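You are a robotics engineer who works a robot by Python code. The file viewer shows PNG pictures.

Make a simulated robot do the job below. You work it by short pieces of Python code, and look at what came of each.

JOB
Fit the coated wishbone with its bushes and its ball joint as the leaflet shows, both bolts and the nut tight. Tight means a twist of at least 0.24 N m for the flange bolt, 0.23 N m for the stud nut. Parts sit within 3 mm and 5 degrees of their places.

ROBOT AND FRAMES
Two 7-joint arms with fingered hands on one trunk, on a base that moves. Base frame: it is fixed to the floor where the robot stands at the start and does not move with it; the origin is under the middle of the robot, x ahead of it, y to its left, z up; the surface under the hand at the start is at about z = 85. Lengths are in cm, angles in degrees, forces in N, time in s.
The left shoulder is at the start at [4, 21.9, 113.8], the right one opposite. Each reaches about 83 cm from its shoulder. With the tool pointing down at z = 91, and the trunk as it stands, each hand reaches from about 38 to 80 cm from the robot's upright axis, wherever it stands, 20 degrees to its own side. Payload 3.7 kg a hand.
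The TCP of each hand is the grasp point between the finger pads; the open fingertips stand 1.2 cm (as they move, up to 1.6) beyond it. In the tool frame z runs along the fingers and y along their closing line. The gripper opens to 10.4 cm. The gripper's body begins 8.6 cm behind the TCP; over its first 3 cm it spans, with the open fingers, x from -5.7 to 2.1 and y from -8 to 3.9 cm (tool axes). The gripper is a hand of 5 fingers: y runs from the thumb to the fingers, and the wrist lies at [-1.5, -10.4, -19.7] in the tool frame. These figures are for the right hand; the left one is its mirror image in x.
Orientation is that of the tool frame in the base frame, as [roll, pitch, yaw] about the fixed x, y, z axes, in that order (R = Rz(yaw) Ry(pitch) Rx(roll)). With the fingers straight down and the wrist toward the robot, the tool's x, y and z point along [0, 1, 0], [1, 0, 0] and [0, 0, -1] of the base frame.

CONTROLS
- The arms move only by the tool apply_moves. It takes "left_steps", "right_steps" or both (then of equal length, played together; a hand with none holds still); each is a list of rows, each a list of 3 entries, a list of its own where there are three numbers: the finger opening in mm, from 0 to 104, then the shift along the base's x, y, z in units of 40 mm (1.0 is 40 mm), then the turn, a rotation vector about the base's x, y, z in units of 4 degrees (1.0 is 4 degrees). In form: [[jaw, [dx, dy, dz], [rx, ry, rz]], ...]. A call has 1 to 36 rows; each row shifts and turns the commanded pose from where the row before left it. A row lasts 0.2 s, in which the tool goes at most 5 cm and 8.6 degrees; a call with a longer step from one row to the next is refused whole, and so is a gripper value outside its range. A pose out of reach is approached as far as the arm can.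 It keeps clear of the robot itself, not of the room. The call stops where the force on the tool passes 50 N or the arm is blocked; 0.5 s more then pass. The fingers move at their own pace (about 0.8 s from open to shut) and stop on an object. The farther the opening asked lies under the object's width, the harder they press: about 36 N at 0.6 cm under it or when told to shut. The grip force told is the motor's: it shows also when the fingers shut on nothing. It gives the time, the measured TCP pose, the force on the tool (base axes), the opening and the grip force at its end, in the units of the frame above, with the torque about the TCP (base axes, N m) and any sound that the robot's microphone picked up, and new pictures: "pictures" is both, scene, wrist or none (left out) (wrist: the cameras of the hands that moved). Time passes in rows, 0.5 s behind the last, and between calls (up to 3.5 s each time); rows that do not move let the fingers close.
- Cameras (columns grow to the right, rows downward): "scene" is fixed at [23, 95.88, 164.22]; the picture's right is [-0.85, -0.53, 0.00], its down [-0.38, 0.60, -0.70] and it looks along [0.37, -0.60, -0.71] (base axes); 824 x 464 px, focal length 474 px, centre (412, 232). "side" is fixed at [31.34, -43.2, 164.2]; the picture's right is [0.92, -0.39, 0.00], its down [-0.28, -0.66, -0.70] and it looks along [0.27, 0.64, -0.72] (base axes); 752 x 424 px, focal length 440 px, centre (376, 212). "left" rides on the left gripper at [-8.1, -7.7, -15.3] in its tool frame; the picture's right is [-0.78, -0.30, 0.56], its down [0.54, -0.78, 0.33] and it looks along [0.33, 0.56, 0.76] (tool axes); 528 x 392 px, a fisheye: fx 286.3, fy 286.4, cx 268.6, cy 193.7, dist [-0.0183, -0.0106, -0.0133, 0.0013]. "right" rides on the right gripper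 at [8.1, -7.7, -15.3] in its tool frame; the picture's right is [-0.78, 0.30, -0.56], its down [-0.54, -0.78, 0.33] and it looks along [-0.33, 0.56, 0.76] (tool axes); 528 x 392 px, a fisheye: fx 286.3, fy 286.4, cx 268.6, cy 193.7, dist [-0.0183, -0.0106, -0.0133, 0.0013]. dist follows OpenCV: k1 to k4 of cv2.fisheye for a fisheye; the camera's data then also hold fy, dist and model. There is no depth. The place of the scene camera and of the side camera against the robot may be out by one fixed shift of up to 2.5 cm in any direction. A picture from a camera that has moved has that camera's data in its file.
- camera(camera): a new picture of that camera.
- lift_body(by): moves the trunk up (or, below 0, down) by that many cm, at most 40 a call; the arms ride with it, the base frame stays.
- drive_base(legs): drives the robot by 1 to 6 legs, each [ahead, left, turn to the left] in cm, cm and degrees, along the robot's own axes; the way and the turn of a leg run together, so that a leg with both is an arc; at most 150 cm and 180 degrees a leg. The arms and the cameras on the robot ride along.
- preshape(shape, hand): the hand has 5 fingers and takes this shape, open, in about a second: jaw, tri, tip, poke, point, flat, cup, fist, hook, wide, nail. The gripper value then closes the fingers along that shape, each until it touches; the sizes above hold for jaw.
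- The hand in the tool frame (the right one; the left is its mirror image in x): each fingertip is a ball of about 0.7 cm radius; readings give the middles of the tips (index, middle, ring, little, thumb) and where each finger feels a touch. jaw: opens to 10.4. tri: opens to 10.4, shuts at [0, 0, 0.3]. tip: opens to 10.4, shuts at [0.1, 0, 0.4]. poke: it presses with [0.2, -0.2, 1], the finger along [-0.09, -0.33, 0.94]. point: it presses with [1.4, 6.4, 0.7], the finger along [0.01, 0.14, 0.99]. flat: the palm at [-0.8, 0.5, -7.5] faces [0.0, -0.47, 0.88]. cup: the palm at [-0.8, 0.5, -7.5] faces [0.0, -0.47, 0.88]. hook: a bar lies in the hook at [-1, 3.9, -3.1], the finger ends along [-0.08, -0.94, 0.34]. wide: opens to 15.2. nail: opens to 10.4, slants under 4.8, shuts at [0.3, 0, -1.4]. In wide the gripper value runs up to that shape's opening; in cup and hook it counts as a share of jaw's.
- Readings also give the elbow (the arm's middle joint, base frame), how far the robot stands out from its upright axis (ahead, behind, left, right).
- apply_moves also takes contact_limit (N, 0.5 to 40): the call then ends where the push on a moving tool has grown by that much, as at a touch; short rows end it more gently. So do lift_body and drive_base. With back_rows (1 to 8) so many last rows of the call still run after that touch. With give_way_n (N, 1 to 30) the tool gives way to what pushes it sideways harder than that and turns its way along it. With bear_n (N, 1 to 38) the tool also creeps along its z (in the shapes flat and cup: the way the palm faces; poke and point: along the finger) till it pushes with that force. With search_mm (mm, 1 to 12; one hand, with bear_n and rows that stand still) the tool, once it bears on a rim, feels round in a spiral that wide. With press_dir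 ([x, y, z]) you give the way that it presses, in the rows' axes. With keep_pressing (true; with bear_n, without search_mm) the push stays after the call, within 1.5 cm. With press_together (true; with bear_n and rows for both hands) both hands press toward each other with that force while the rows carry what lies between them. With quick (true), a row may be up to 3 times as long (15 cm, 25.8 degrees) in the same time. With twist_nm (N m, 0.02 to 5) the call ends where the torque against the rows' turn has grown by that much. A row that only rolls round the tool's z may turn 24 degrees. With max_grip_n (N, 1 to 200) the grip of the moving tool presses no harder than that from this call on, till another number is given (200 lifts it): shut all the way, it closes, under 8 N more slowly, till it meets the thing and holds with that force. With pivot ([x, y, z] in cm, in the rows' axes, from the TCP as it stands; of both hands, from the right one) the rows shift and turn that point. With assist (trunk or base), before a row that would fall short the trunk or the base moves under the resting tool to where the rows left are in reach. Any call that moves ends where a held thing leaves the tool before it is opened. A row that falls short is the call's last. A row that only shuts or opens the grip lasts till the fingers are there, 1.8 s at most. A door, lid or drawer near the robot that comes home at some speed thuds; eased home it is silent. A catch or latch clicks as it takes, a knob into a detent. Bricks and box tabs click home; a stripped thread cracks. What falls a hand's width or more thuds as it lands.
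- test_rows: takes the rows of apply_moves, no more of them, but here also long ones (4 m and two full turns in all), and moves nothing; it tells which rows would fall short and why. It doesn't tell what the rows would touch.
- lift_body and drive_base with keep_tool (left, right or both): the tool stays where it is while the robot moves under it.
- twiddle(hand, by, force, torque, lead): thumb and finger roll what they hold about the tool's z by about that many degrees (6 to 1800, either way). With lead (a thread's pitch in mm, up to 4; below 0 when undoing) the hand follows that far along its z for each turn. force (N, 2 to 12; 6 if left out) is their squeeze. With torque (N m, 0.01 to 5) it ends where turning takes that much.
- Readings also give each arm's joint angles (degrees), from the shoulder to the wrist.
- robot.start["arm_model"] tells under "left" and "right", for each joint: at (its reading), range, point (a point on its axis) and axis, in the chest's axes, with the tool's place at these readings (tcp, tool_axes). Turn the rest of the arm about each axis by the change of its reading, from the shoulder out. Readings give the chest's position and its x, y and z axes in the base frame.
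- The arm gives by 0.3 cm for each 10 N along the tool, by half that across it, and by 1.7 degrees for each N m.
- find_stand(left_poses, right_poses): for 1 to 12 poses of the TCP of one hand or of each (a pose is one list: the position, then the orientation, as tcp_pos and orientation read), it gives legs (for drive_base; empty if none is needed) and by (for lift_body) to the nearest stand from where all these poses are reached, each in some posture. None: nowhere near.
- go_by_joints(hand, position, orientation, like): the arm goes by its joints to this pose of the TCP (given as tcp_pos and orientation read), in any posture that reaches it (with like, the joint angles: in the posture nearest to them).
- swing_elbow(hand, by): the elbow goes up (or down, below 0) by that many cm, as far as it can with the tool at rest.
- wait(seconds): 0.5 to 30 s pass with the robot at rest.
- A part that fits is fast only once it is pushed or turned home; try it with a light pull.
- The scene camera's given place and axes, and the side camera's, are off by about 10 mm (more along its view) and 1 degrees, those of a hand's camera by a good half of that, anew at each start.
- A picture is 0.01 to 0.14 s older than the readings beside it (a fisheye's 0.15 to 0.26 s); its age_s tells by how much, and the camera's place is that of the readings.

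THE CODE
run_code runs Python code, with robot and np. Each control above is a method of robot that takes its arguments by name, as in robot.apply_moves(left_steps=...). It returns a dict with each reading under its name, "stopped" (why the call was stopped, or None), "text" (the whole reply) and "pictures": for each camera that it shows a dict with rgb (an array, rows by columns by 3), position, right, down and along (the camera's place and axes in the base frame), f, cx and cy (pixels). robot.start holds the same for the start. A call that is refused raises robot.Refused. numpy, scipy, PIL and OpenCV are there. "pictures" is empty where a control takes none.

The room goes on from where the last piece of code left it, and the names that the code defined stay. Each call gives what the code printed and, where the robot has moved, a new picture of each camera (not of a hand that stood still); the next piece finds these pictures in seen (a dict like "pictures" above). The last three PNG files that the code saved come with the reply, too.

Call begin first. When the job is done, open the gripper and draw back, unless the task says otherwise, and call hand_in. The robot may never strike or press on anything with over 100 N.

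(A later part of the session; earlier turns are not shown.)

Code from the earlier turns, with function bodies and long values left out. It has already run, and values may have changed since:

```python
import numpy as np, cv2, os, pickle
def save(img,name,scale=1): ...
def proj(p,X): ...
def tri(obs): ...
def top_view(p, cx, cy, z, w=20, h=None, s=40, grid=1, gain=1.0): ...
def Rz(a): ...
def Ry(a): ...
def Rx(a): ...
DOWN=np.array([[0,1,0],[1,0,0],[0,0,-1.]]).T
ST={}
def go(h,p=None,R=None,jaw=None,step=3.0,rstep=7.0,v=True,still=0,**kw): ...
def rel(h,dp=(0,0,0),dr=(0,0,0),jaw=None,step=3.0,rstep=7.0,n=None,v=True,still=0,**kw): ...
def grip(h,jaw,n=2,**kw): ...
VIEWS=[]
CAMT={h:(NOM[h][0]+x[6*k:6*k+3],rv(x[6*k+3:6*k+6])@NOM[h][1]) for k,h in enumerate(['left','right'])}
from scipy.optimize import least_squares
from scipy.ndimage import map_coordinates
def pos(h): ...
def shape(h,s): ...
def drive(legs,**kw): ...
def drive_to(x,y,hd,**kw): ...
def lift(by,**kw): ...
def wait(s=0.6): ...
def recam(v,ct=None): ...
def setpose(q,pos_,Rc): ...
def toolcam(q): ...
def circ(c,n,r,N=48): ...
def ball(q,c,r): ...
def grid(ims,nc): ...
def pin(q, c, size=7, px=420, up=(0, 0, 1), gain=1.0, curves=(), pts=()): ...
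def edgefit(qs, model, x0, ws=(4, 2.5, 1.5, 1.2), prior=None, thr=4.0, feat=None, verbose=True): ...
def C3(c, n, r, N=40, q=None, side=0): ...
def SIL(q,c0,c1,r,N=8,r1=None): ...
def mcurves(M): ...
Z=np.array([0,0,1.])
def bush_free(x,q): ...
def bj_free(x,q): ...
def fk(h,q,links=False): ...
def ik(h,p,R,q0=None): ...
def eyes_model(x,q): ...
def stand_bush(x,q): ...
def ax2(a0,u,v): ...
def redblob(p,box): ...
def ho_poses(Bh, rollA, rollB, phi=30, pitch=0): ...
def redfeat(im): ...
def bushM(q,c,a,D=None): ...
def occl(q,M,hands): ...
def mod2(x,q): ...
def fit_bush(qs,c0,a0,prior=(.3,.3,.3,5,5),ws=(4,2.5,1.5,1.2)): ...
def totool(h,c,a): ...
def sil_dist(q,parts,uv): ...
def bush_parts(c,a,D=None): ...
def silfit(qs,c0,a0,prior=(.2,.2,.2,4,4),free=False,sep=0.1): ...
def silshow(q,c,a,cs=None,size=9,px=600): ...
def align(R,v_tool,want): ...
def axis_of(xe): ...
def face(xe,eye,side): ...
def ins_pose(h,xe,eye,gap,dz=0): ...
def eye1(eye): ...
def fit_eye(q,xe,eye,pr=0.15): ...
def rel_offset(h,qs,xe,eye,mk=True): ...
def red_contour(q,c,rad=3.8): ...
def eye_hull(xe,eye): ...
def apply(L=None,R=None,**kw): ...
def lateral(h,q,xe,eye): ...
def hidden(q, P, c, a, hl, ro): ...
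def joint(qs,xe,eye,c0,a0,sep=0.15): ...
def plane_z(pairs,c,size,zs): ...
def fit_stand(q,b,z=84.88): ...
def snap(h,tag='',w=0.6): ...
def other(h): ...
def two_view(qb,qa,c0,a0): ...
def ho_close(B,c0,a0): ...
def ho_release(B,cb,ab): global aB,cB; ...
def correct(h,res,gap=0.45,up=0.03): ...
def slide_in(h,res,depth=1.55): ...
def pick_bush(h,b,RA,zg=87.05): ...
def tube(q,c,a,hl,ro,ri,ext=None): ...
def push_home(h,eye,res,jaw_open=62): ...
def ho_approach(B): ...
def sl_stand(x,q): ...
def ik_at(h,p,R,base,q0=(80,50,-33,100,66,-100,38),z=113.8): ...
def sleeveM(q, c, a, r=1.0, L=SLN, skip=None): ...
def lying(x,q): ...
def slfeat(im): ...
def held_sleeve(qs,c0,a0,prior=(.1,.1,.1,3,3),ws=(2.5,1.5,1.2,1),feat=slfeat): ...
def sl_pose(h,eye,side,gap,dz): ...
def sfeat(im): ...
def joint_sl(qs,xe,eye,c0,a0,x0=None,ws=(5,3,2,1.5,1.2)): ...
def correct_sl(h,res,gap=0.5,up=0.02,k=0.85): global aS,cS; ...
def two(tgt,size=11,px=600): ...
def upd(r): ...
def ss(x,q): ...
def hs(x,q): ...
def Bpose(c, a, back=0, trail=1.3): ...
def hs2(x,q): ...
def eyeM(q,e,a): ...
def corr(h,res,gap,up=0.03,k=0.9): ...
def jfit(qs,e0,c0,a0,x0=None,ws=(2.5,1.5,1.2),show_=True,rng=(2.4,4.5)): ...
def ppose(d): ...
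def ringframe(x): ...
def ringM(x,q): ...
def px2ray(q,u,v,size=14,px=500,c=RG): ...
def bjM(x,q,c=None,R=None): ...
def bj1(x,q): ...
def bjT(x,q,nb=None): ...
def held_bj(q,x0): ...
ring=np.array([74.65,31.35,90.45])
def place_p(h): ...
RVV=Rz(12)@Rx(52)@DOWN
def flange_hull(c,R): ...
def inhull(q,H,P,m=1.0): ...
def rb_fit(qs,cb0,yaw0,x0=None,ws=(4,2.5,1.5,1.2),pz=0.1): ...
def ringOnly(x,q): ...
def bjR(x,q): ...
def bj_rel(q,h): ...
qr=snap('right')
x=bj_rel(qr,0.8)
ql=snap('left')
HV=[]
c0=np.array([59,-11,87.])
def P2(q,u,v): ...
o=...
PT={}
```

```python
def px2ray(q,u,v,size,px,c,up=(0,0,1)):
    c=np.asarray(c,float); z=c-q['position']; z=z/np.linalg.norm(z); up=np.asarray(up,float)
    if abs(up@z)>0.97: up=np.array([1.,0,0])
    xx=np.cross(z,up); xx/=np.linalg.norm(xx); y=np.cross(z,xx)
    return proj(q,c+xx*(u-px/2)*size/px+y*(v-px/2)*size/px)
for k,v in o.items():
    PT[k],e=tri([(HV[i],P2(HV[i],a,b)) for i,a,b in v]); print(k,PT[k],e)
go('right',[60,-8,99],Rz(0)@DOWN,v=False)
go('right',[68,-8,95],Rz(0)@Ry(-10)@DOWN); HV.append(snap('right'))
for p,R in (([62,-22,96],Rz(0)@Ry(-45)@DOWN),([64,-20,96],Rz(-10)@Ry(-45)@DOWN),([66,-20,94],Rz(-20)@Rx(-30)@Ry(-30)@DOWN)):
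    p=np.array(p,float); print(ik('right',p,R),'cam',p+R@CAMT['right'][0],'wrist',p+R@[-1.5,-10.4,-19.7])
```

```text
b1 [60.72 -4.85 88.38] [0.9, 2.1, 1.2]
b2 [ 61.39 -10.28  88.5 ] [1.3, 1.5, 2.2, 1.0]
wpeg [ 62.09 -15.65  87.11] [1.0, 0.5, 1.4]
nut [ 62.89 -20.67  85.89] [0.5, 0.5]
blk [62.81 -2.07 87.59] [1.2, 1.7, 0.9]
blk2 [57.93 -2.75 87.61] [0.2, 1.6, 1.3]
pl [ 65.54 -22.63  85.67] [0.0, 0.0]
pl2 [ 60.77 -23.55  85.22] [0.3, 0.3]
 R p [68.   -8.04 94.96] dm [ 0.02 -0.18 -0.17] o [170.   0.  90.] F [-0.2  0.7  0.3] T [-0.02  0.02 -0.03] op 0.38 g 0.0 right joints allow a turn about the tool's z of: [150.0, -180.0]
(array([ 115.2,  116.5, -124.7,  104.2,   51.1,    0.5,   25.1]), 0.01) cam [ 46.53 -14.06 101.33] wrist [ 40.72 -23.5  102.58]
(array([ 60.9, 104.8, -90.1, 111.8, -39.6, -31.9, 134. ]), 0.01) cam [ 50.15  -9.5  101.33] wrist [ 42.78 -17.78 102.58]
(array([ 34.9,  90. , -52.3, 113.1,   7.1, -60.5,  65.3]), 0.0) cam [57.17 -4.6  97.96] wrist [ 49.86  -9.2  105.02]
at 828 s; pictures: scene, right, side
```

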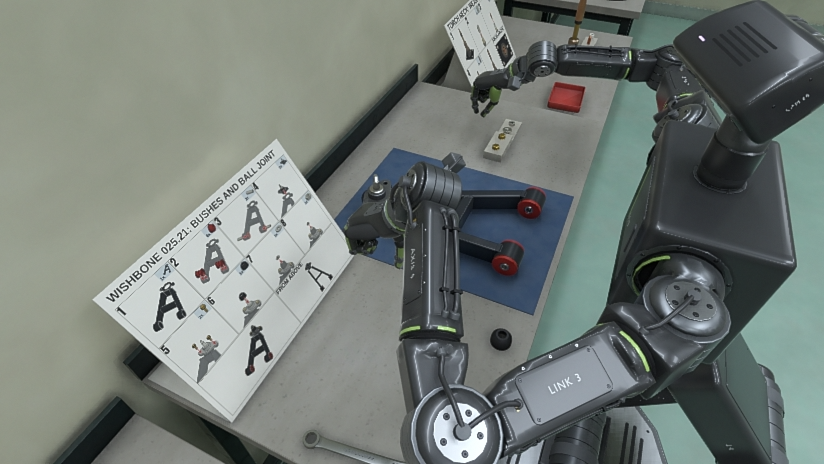

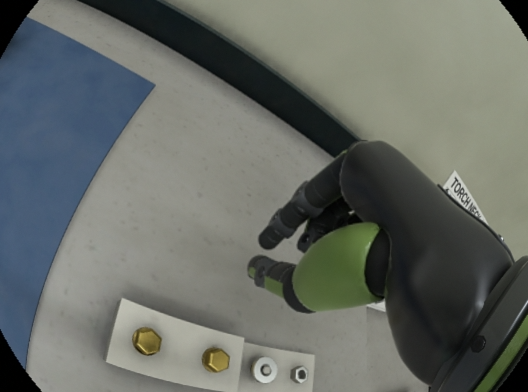

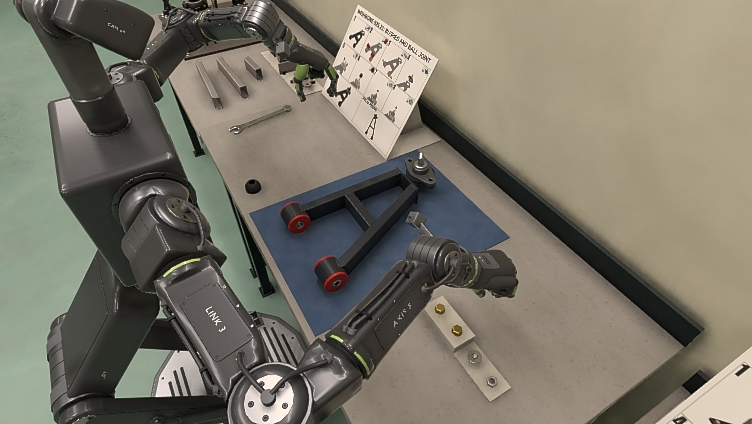

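```python
R=Rz(-20)@Rx(-30)@Ry(-30)@DOWN
for p in ([63,-22,94],[58,-13,93.5]):
    p=np.array(p,float); print(ik('right',p,R)); go('right',p,R); HV.append(snap('right'))
ims=[pin(q,c,7,400,gain=1.0) for q in HV[-2:] for c in ([60.72,-4.85,88],[61.39,-10.28,88],[62.09,-15.65,86.5],[62.89,-20.67,85.7])]
save(grid(ims,4),'a.png')
```

```text
(array([ 37.8,  97.5, -60.3, 116.4,   4.9, -56.8,  72.3]), 0.0)
 R p [ 62.98 -22.    93.97] dm [-0.09 -0.01 -0.14] o [150.  30.  70.] F [0.5 0.1 0.4] T [ 0.   -0.01  0.  ] op 0.38 g 0.1 right joints allow a turn about the tool's z of: [80.0, -50.0]
(array([ 32.6,  94.2, -57.5, 134.7,   1.4, -78.1,  74.9]), 0.0)
 R p [ 57.99 -13.02  93.48] dm [-0.03 -0.11 -0.09] o [150.  30.  70.] F [0.6 0.  0. ] T [ 0.03 -0.02 -0.01] op 0.38 g 0.1 right joints allow a turn about the tool's z of: [40.0, -270.0]
at 832 s; pictures: scene, right, side, a.png
```

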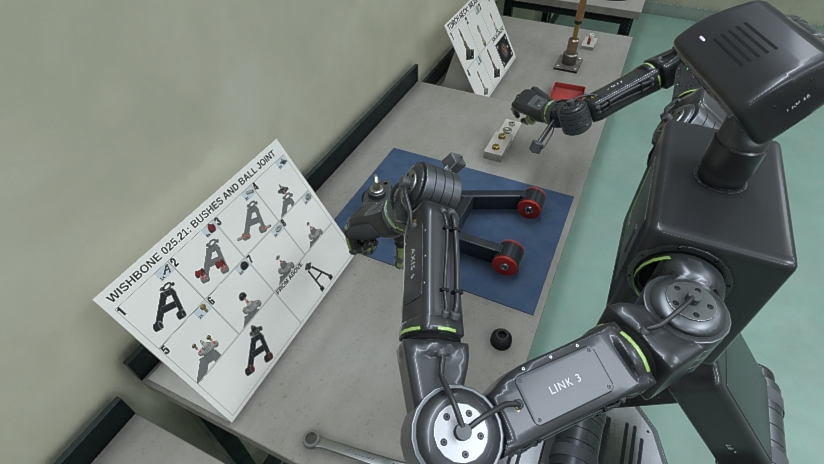

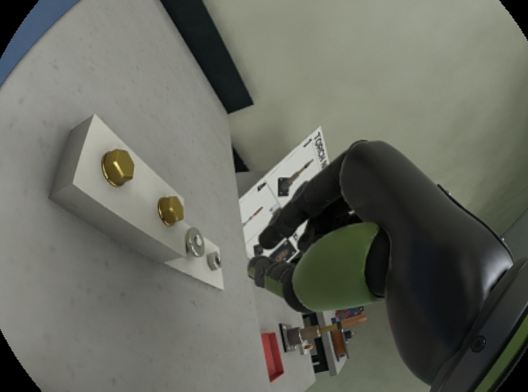

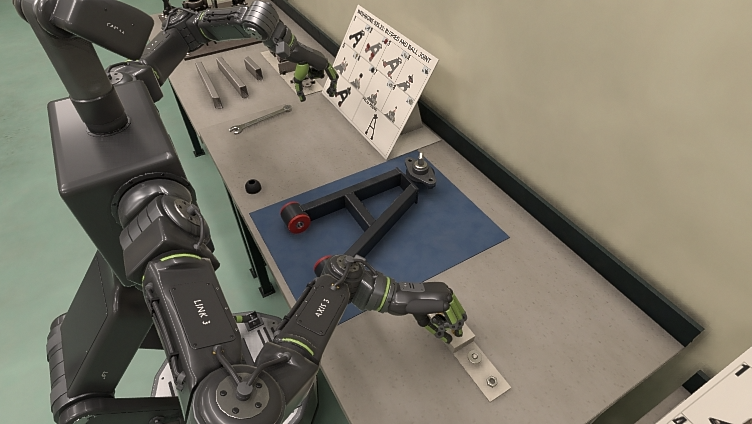

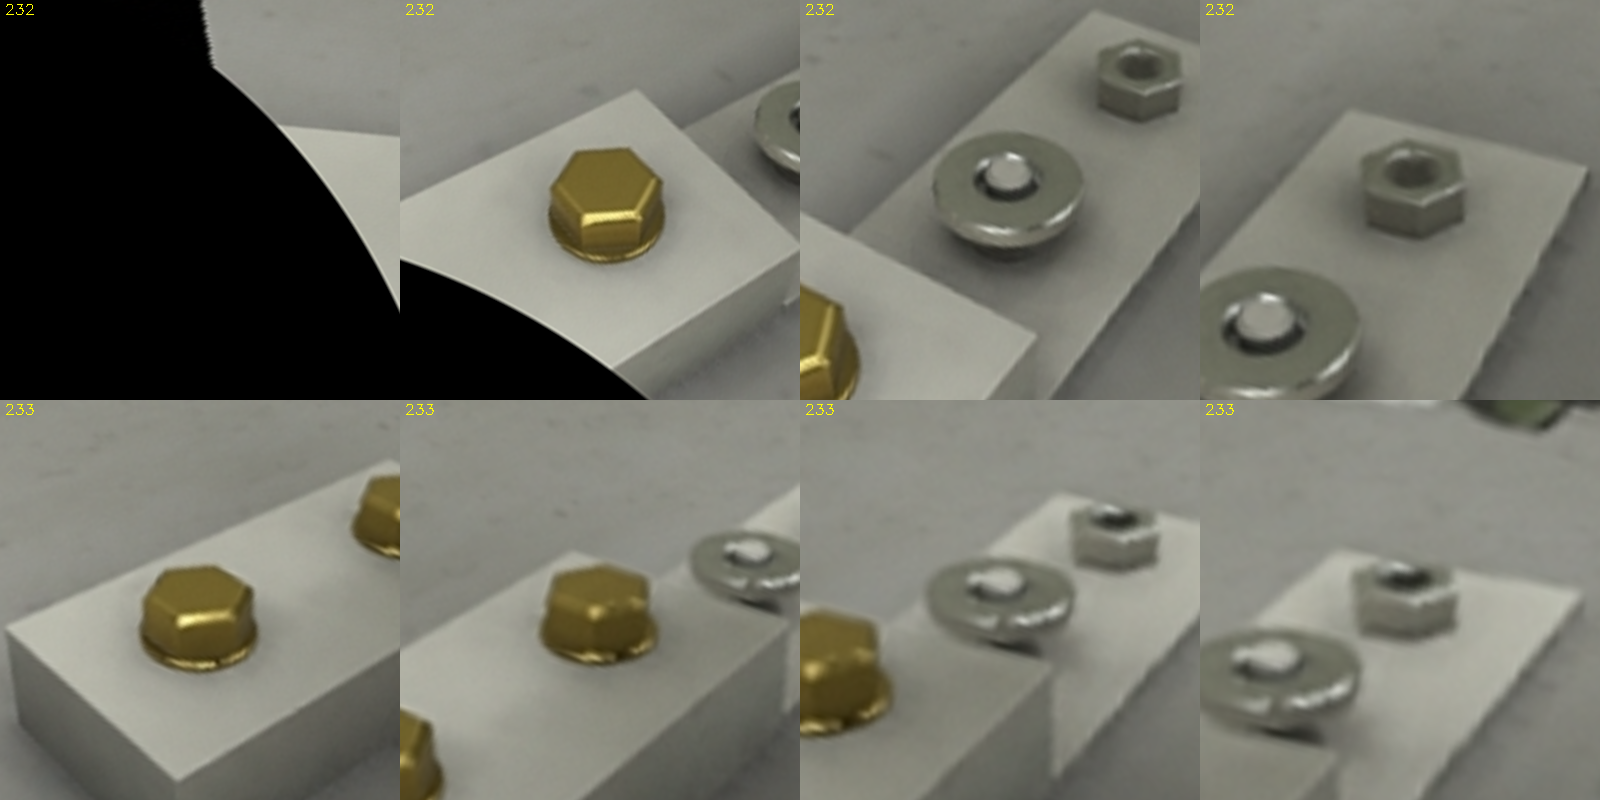

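```python
go('right',[60,-10,99],Rz(-10)@DOWN)
shape('right','nail')
ims=[]
for j in (45,35,27,17,10,0):
    grip('right',j,n=3,max_grip_n=5,v=False); t=np.array(ST['right_fingertips']); print(j,ST['right_opening'],t[0],t[4],'mid',(t[0]+t[4])/2,t[1])
    if j in(27,17,0):
        q=snap('right'); qt=toolcam(q); ims.append(pin(qt,[0.3,0,-1],7,500,up=(0,0,-1),gain=1.4,curves=[circ(k,k-qt['position'],0.7,24) for k in t[[0,4]]]))
save(grid(ims,3),'a.png')
def hexM(c,ang,af,N=5,vis=None,R=np.eye(3)):
    P=[];T=[]
    for k in range(6):
        n=R@Rz(ang+60*k)@[1.,0,0]; t=np.cross(R[:,2],n)
        for s in np.linspace(-.35,.35,N): P.append(c+n*af/2+t*s*af*0.577); T.append(t)
    return (np.array(P),np.array(T),np.ones(len(P),bool))
save(grid([top_view(HV[i],c[0],c[1],c[2],3.6,s=100,grid=1) for c in ([60.72,-4.85,88.45],[61.39,-10.28,88.45]) for i in (1,4,0)],3),'b.png')
```

```text
R p [ 59.98 -10.01  99.03] dm [-0.11 -0.04  0.13] o [-180.    0.   80.] F [-0.3  0.3  0.1] T [-0.01  0.    0.01] op 0.38 g 0.0 right joints allow a turn about the tool's z of: [50.0, -120.0]
right nail 9.42 [[0.01, 5.51, 0.3], [-0.93, -0.45, -4.74], [-2.49, -0.71, -5.47], [-3.5, -0.71, -6.22], [0.0, -5.63, 0.26]] None
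45 4.46 [ 0.14  2.99 -1.42] [ 0.1  -3.01 -1.45] mid [ 0.12 -0.01 -1.44] [-0.93 -0.45 -4.74]
35 3.56 [ 0.17  2.5  -1.39] [ 0.21 -2.58 -1.5 ] mid [ 0.19 -0.04 -1.44] [-0.93 -0.45 -4.74]
27 2.61 [ 0.23  2.1  -1.29] [ 0.17 -2.27 -1.54] mid [ 0.2  -0.08 -1.42] [-0.93 -0.45 -4.74]
17 1.64 [ 0.26  1.66 -1.43] [ 0.2  -1.6  -1.45] mid [ 0.23  0.03 -1.44] [-0.93 -0.45 -4.74]
10 1.06 [ 0.31  1.12 -1.35] [ 0.32 -1.3  -1.6 ] mid [ 0.32 -0.09 -1.48] [-0.84 -0.38 -4.7 ]
0 0.02 [ 0.41  0.4  -1.36] [ 0.28 -0.71 -1.52] mid [ 0.34 -0.15 -1.44] [-0.79 -0.42 -5.34]
at 847 s; pictures: scene, right, side, a.png, b.png
```

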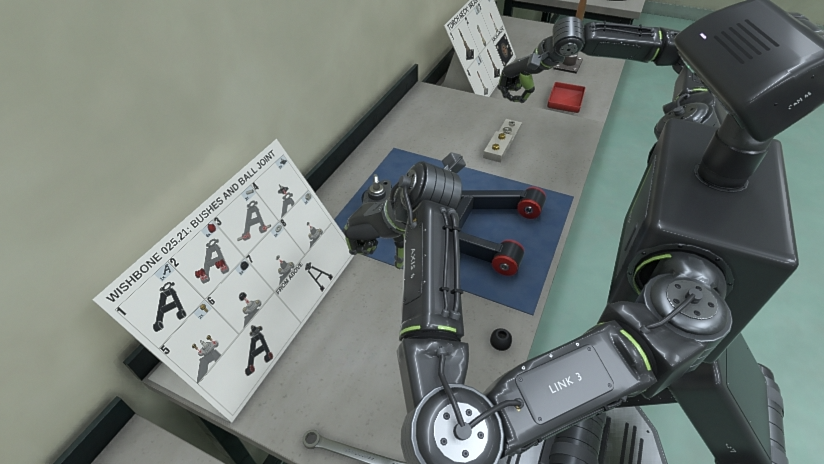

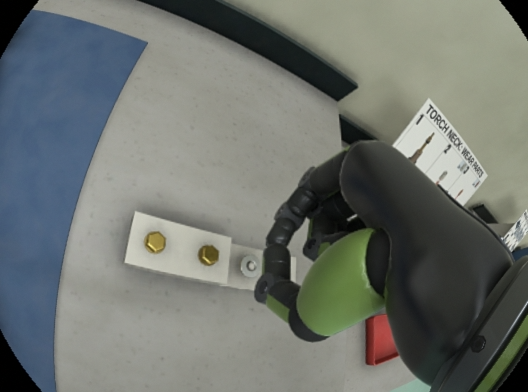

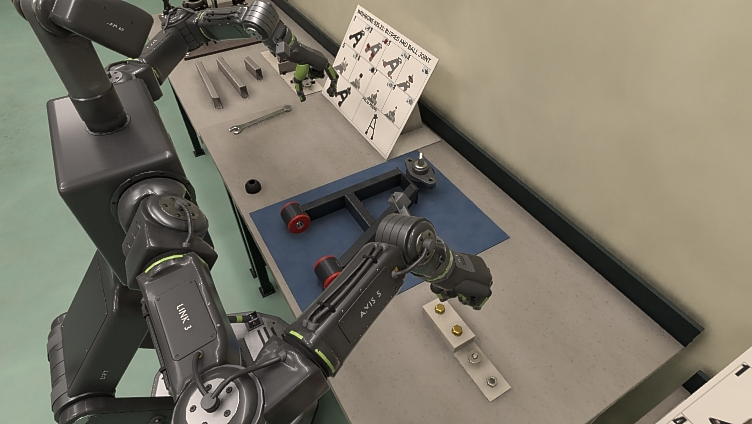

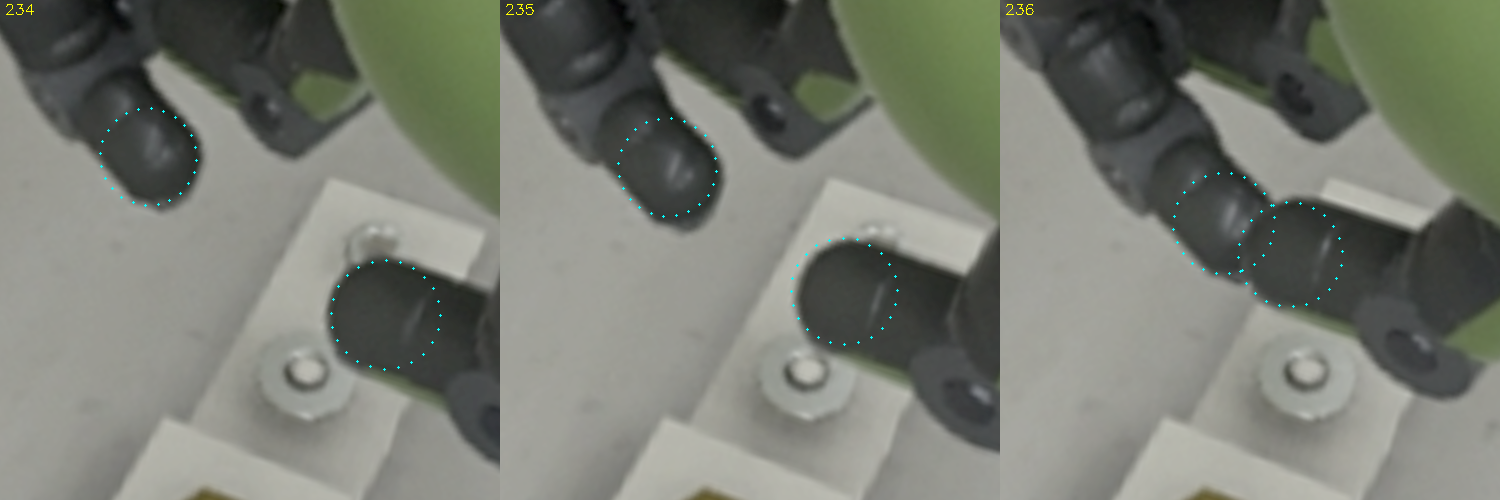

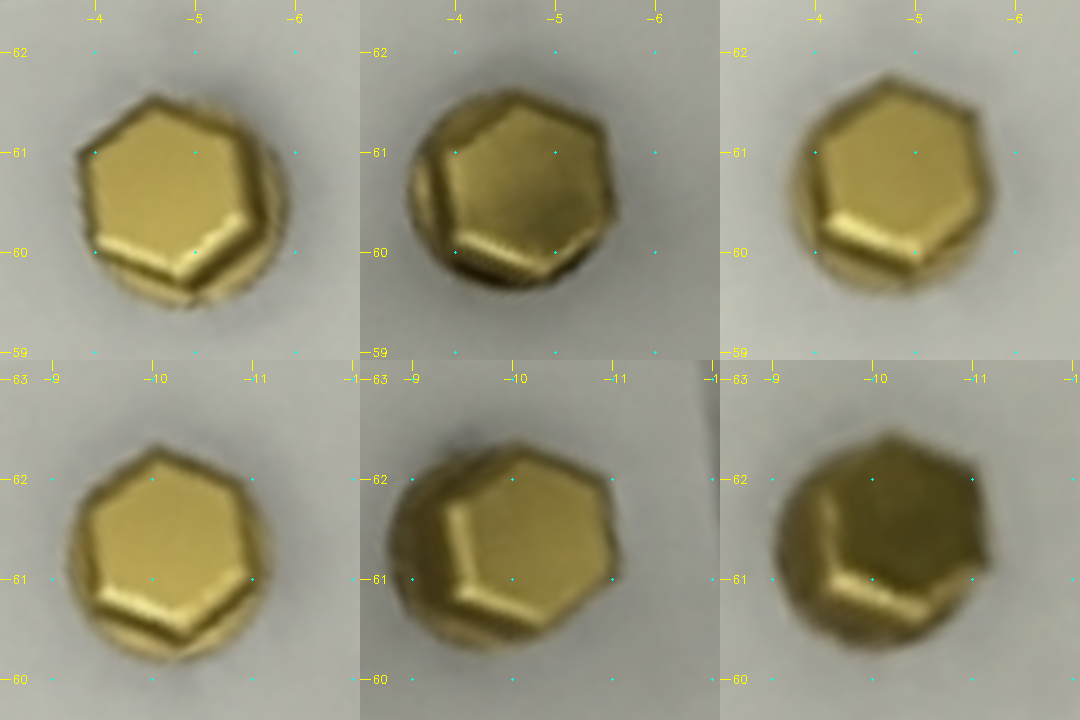

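```python
def goldfeat(im):
    f=im.astype(np.float32); return 200*((f[...,0]+f[...,1])/2-f[...,2])/(f.sum(2)/3+25)
def hexpts(c,R,ang,af): return np.array([c+R@Rz(ang+30+60*k)@[af/2/0.866,0,0] for k in range(6)])
def hull_edges(q,P,n=60):
    # silhouette of the convex hull of 3D points: fixed topology is returned as index pairs + weights
    uv=proj(q,P).astype(np.float32); idx=cv2.convexHull(uv,returnPoints=False)[:,0]
    E=[]; L=np.linalg.norm(uv[idx]-uv[np.roll(idx,-1)],axis=1); cum=np.r_[0,np.cumsum(L)]
    for s in np.linspace(0,cum[-1],n,endpoint=False):
        k=min(np.searchsorted(cum,s,side='right')-1,len(idx)-1); E.append((idx[k],idx[(k+1)%len(idx)],(s-cum[k])/(L[k]+1e-9)))
    return np.array(E)
def on_hull(P,E):
    a=P[E[:,0].astype(int)]; b=P[E[:,1].astype(int)]; T=b-a; T=T/(np.linalg.norm(T,axis=1)[:,None]+1e-9)
    return (a+(b-a)*E[:,2:3],T,np.ones(len(a),bool))
def circR(c,R,r,N=36):
    t=np.linspace(0,2*np.pi,N,endpoint=False); return c+r*(np.cos(t)[:,None]*R[:,0]+np.sin(t)[:,None]*R[:,1])
def headP(c,R,ang,H=0.88,rf=1.03,af=1.7):
    n=R[:,2]
    return np.vstack([hexpts(c,R,ang,af-0.2),hexpts(c-0.1*n,R,ang,af),circR(c-(H-0.1)*n,R,rf),circR(c-H*n,R,rf)])
def hullfit(qs,pts,x0,prior,feat,iters=((4,2.5),(2,1.5),(1.2,)),thr=3,vis=None,verbose=True):
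    x=np.array(x0,float)
    for ws in iters:
        E={q['i']:hull_edges(q,pts(x,q)) for q in qs}
        def m(x_,q):
            P,T,v=on_hull(pts(x_,q),E[q['i']]); return [(P,T,v if vis is None else vis(q,P,x))]
        # keep the prior centred on x0
        x=edgefit_p(qs,m,x,x0,ws,prior,thr,feat)
    if verbose: print('hullfit',x)
    return x,m
def edgefit_p(qs,model,x,x00,ws,prior,thr,feat):
    x=np.array(x,float); x00=np.array(x00,float)
    for w in ws:
        T=[]
        for q in qs:
            img=q['rgb'].astype(np.float32) if feat is None else feat(q['rgb'])
            if img.ndim==2: img=img[...,None]
            M=model(x,q); P=np.vstack([m[0] for m in M]); Tn=np.vstack([m[1] for m in M]); vis=np.concatenate([m[2] for m in M])
            uv=proj(q,P); t=proj(q,P+0.01*Tn)-uv; t/=np.linalg.norm(t,axis=1)[:,None]+1e-12; n=np.stack([t[:,1],-t[:,0]],1)
            ss=np.arange(-w-0.75,w+0.76,0.25); S=uv[:,None]+ss[None,:,None]*n[:,None]
            pr=np.stack([sum(map_coordinates(img[...,c],[S[...,1]+k*t[:,1:2],S[...,0]+k*t[:,0:1]],order=1,mode='nearest') for k in(-.8,0,.8))/3 for c in range(img.shape[2])],-1)
            g=np.linalg.norm(pr[:,4:]-pr[:,:-4],axis=-1)/np.sqrt(img.shape[2]); s2=ss[2:-2]
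            k=np.argmax(g,1); ok=vis&(k>0)&(k<g.shape[1]-1)&(g.max(1)>thr)&(uv[:,0]>3)&(uv[:,0]<img.shape[1]-4)&(uv[:,1]>3)&(uv[:,1]<img.shape[0]-4)
            gg=np.clip(g-0.7*g.max(1)[:,None],0,None)*(abs(s2[None]-s2[k][:,None])<1.3); off=(gg*s2).sum(1)/(gg.sum(1)+1e-9)
            T.append((uv+off[:,None]*n,n,ok))
        def f(x):
            r=[((proj(q,np.vstack([m[0] for m in model(x,q)]))-t)*n).sum(1)[ok] for q,(t,n,ok) in zip(qs,T)]
            r.append(0.3*(x-x00)/np.array(prior,float)); return np.concatenate(r)
        x=least_squares(f,x,loss='cauchy',f_scale=max(0.3,w/4)).x
    return x
I3=np.eye(3); ims=[]; BOLT=[]
for c,idx in (([60.72,-4.85,88.45],(227,228,230,231,233,234)),([61.39,-10.28,88.45],(227,228,229,231,232,233))):
    qs=[VIEWS[i] for i in idx]
    def pts(x,q):
        k=idx.index(q['i']); return headP(x[:3]+x[7+3*k:10+3*k],I3,x[3],x[4],x[5],x[6])
    x,m=hullfit(qs,pts,np.r_[c,-22,0.88,1.03,1.7,np.zeros(18)],np.r_[.5,.5,.5,10,.2,.1,.1,[0.1]*18],goldfeat)
    BOLT.append(x[:7]); ims+=[pin(q,x[:3]-[0,0,.4],3.6,260,curves=mcurves(m(x,q))) for q in qs]
save(grid(ims,6),'a.png')
```

```text
hullfit [ 60.74  -4.54  88.62 -21.76   0.97   0.97   1.52   0.26  -0.39  -0.53   0.05   0.05  -0.62  -0.02  -0.4    0.02  -0.15   0.01   0.81  -0.51   0.04   0.02
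   0.01  -0.28  -0.01]
hullfit [ 61.4  -10.3   88.68 -21.93   0.99   1.01   1.58   0.36  -0.28  -0.96   0.26   0.13  -1.06  -0.16   0.     0.02  -0.02   0.2    0.09  -0.15  -0.03  -0.03
   0.08  -0.04  -0.46]
at 847 s; pictures: a.png
```

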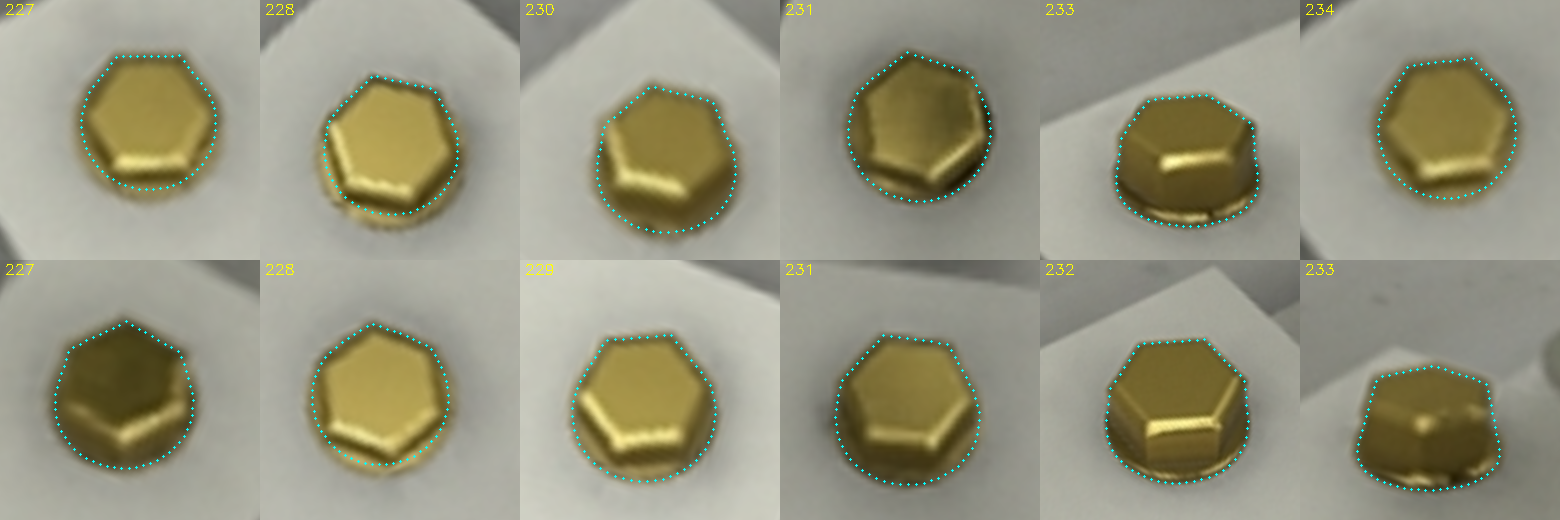

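```python
RB=Rz(-22)@DOWN; TM=np.array([0.22,-0.04,-1.44])
b2=np.array([61.39,-10.28,88.55])
grip('right',28,n=3,v=False)
def nailp(c,R,z): p=np.array([c[0],c[1],z])-R@TM; return p   # z: height of the tip centres
go('right',nailp(b2,RB,93),RB)
go('right',nailp(b2,RB,89.8),RB,step=1,contact_limit=3)
q=snap('right')
def fit_head(q,c,ang,pz=0.03,vis=None):
    x,m=hullfit([q],lambda x,q:headP(x[:3],I3,x[3],0.95,1.0,1.6),np.r_[c,ang],(.3,.3,pz,5),goldfeat,vis=vis); return x,m
x,m=fit_head(q,b2,-22)
print(totool('right',x[:3],Z)[0],ST['right_fingertips'])
save(pin(q,b2,7,700,curves=mcurves(m(x,q))),'a.png')
```

```text
R p [ 61.33 -10.48  91.56] dm [-0.1   0.07  0.02] o [180.   0.  68.] F [-0.4 -0.1  1.1] T [-0.02 -0.01  0.02] op 2.83 g 0.1 right joints allow a turn about the tool's z of: [130.0, -200.0]
 R p [ 61.34 -10.49  88.32] dm [-0.05  0.05 -0.18] o [180.   0.  68.] F [-0.9  0.1  0. ] T [-0.01  0.02  0.  ] op 2.83 g 0.0 right joints allow a turn about the tool's z of: [130.0, -200.0]
hullfit [ 61.42 -10.32  88.56 -21.71]
[ 0.19  0.01 -0.23] [[0.13, 2.13, -1.39], [-0.94, -0.41, -4.85], [-2.54, -0.73, -5.48], [-3.6, -0.77, -6.19], [0.25, -2.15, -1.53]]
at 851 s; pictures: scene, right, side, a.png
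```

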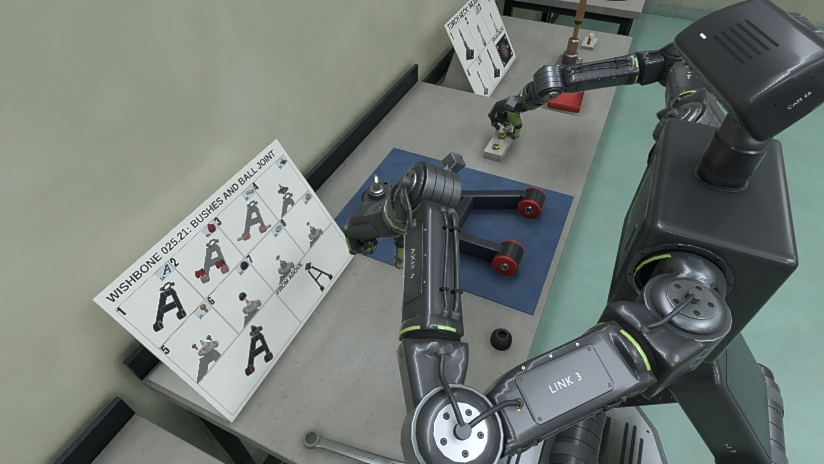

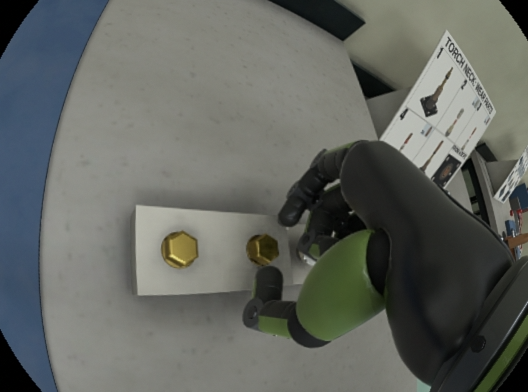

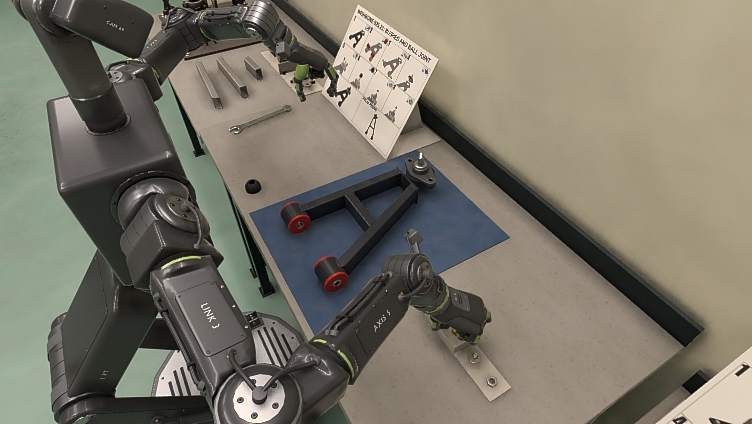

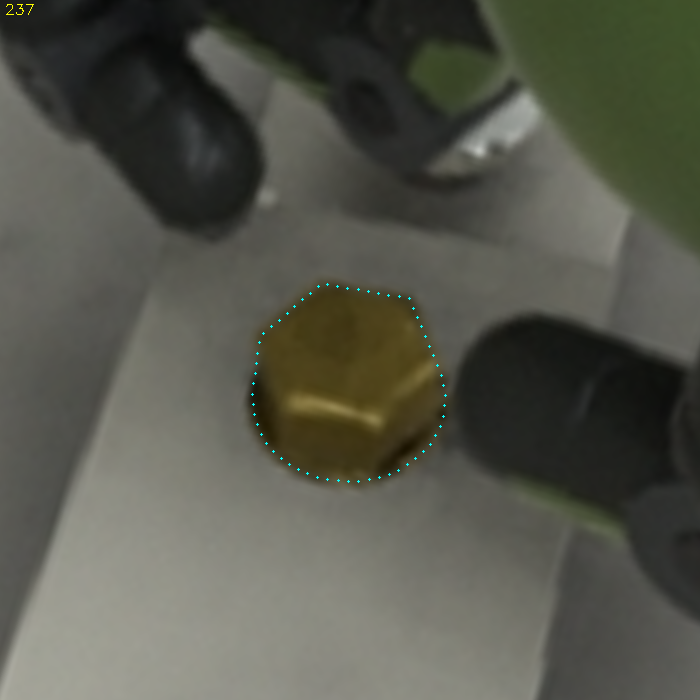

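```python
rel('right',0.03*RB[:,1]-0.03*RB[:,0],n=1,v=False)
r=rel('right',[0,0,-1.9],n=14,contact_limit=2.2,jaw=26,still=1)
print(ST['right_fingertips'])
q=snap('right'); save(pin(q,b2,7,700),'a.png')
```

```text
R p [ 61.36 -10.5   86.71] dm [-0.07 -0.2   0.  ] o [180.   0.  68.] F [-0.8 -0.3  0.7] T [ 0.01 -0.05  0.01] op 2.64 g 0.0 right_touch: [[0.62, 1.66, -0.67], -, -, -, -] | right joints allow a turn about the tool's z of: [130.0, -200.0] | stopped in row 14 (right hand): the force on the tool changed by as much as was asked; the commanded pose now lies on the row's line, as far along as the tool got
[[0.2, 1.97, -1.36], [-0.72, -0.43, -4.83], [-2.54, -0.73, -5.48], [-3.69, -0.73, -6.03], [0.22, -2.08, -1.47]]
at 856 s; pictures: scene, right, side, a.png
```

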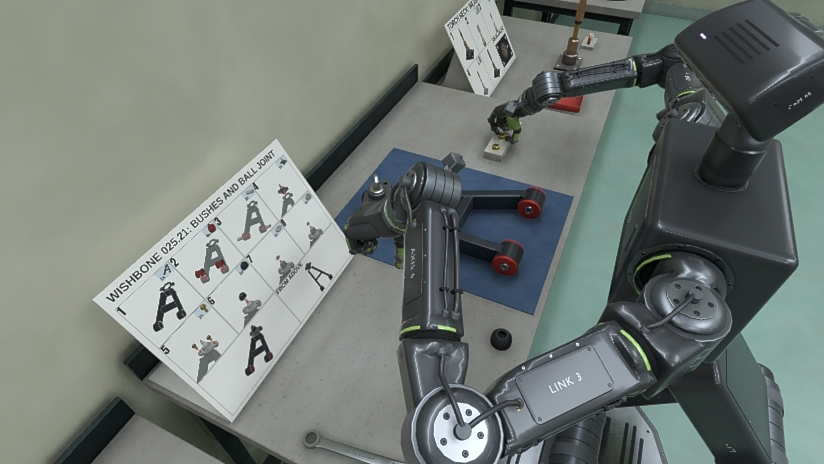

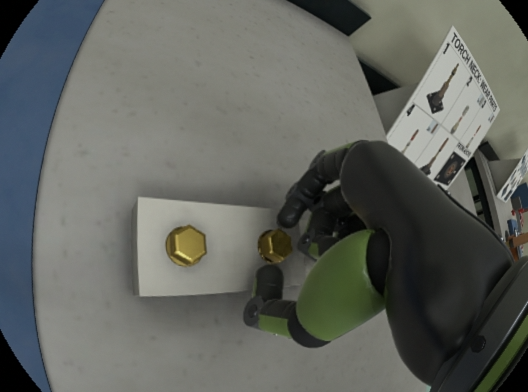

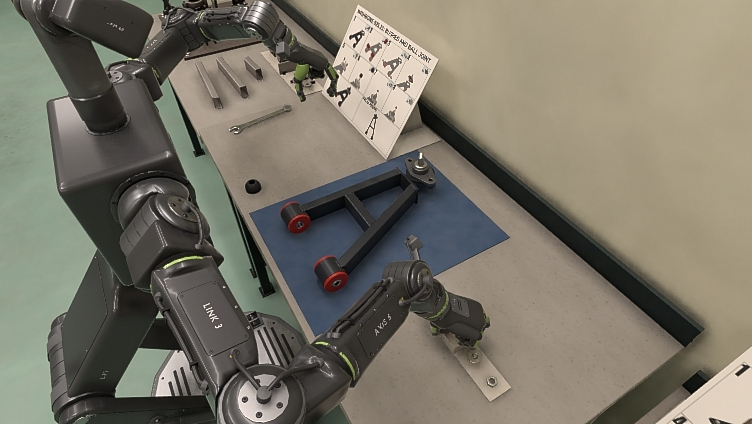

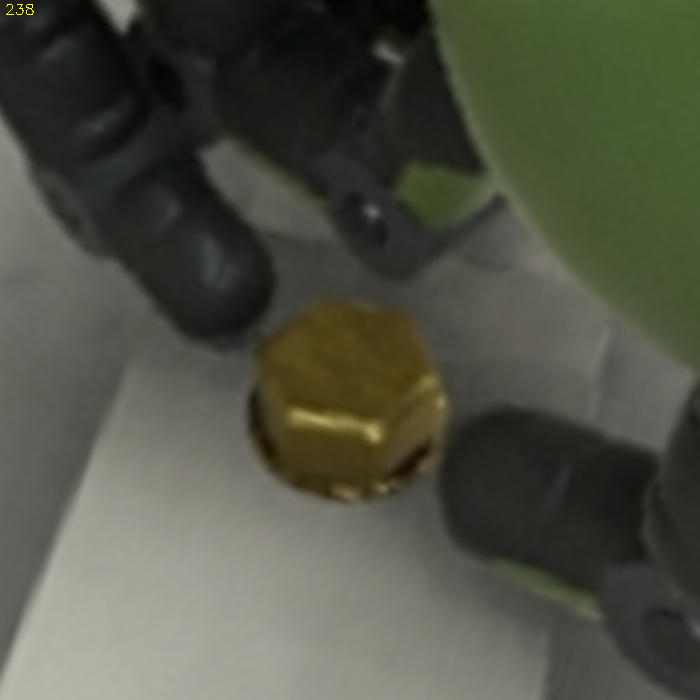

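```python
r=rel('right',jaw=0,n=3,max_grip_n=5,bear_n=2.5)
print(ST['right_fingertips'])
q=snap('right'); save(pin(q,b2,7,700,gain=1.4),'a.png')
```

```text
R p [ 61.3  -10.71  86.74] dm [0. 0. 0.] o [179.9   0.1  68.1] F [ 0.5 -0.8  2. ] T [ 0.01 -0.05  0.01] op 1.46 g 5.5 left_mean force: [-0.25, -0.19, 0.31] | right_mean force: [-0.51, -0.03, 2.43] | right_touch: [[0.26, 0.91, -0.69], -, -, -, [0.17, -1.09, -0.78]] | right joints allow a turn about the tool's z of: [130.0, -200.0]
[[0.31, 1.43, -1.24], [-0.76, -0.42, -5.48], [-2.46, -0.74, -6.24], [-3.65, -0.79, -6.77], [0.26, -1.59, -1.43]]
at 858 s; pictures: scene, right, side, a.png
```

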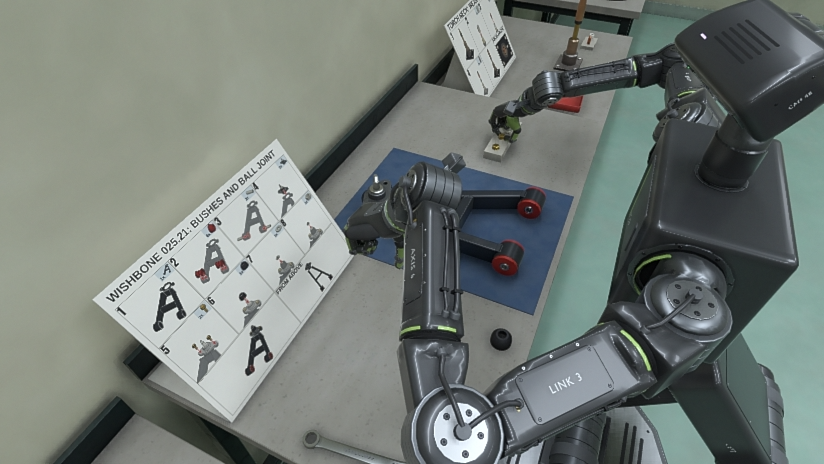

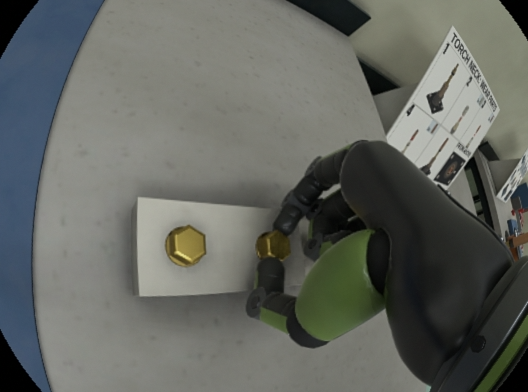

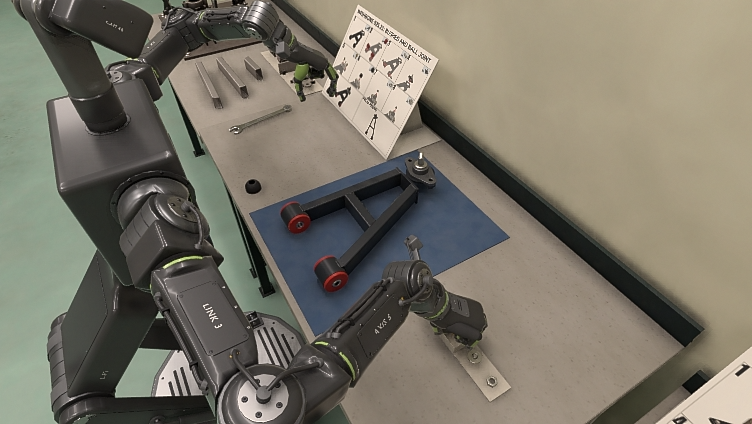

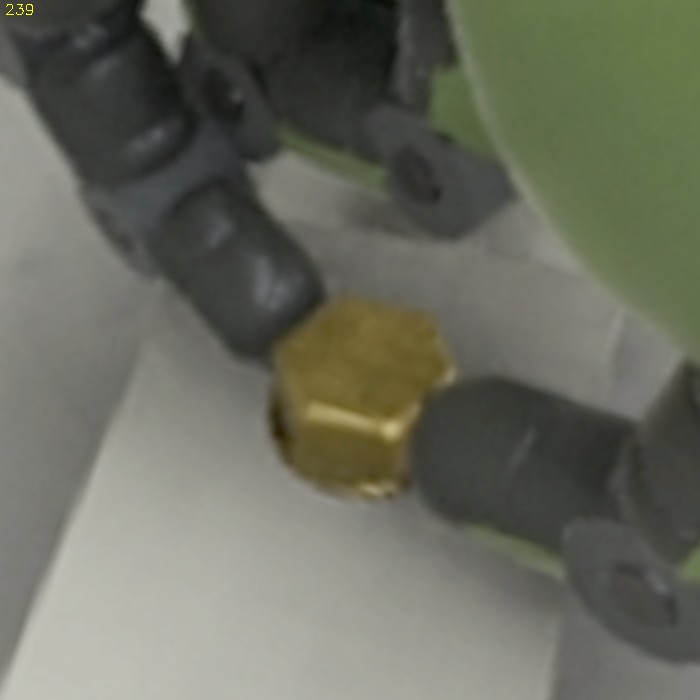

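```python
rel('right',[0,0,0.9],n=3,still=2)
print(ST['right_fingertips']); q=snap('right'); ims=[pin(toolcam(q),[0.25,0,-0.5],6,600,up=(0,0,-1),gain=1.4)]
if ST['right_opening']>1.0:
    rel('right',[0,0,3.0],n=6,still=2); print(ST['right_fingertips'])
    q=snap('right'); ims.append(pin(toolcam(q),[0.25,0,-0.5],6,600,up=(0,0,-1),gain=1.4))
save(grid(ims,2),'a.png')
```

```text
R p [ 61.36 -10.64  87.55] dm [ 0.07  0.08 -0.08] o [179.9   0.1  68.1] F [ 0.8 -0.5 -0.8] T [0.   0.   0.01] op 1.4 g 5.5 left_mean force: [-0.06, 0.01, 0.03] | right_mean force: [0.72, -0.07, -0.11] | right_touch: [[0.24, 1.01, -0.7], -, -, -, [0.2, -1.14, -0.78]] | right joints allow a turn about the tool's z of: [130.0, -200.0]
[[0.31, 1.43, -1.24], [-0.79, -0.35, -5.72], [-2.47, -0.61, -6.39], [-3.71, -0.6, -6.94], [0.26, -1.59, -1.43]]
 R p [ 61.35 -10.65  90.56] dm [-0.02 -0.02  0.  ] o [179.9   0.1  68.1] F [ 0.4  0.1 -0.1] T [ 0.04 -0.01 -0.02] op 1.38 g 3.0 left_mean force: [-0.26, 0.05, 0.07] | right_mean force: [-0.51, 0.0, -0.42] | right_touch: [[0.27, 0.87, -0.77], -, -, -, [0.25, -1.09, -0.92]] | right joints allow a turn about the tool's z of: [130.0, -200.0]
[[0.31, 1.43, -1.24], [-0.75, -0.38, -5.47], [-2.51, -0.66, -6.11], [-3.7, -0.65, -6.72], [0.16, -1.57, -1.55]]
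at 862 s; pictures: scene, right, side, a.png
```

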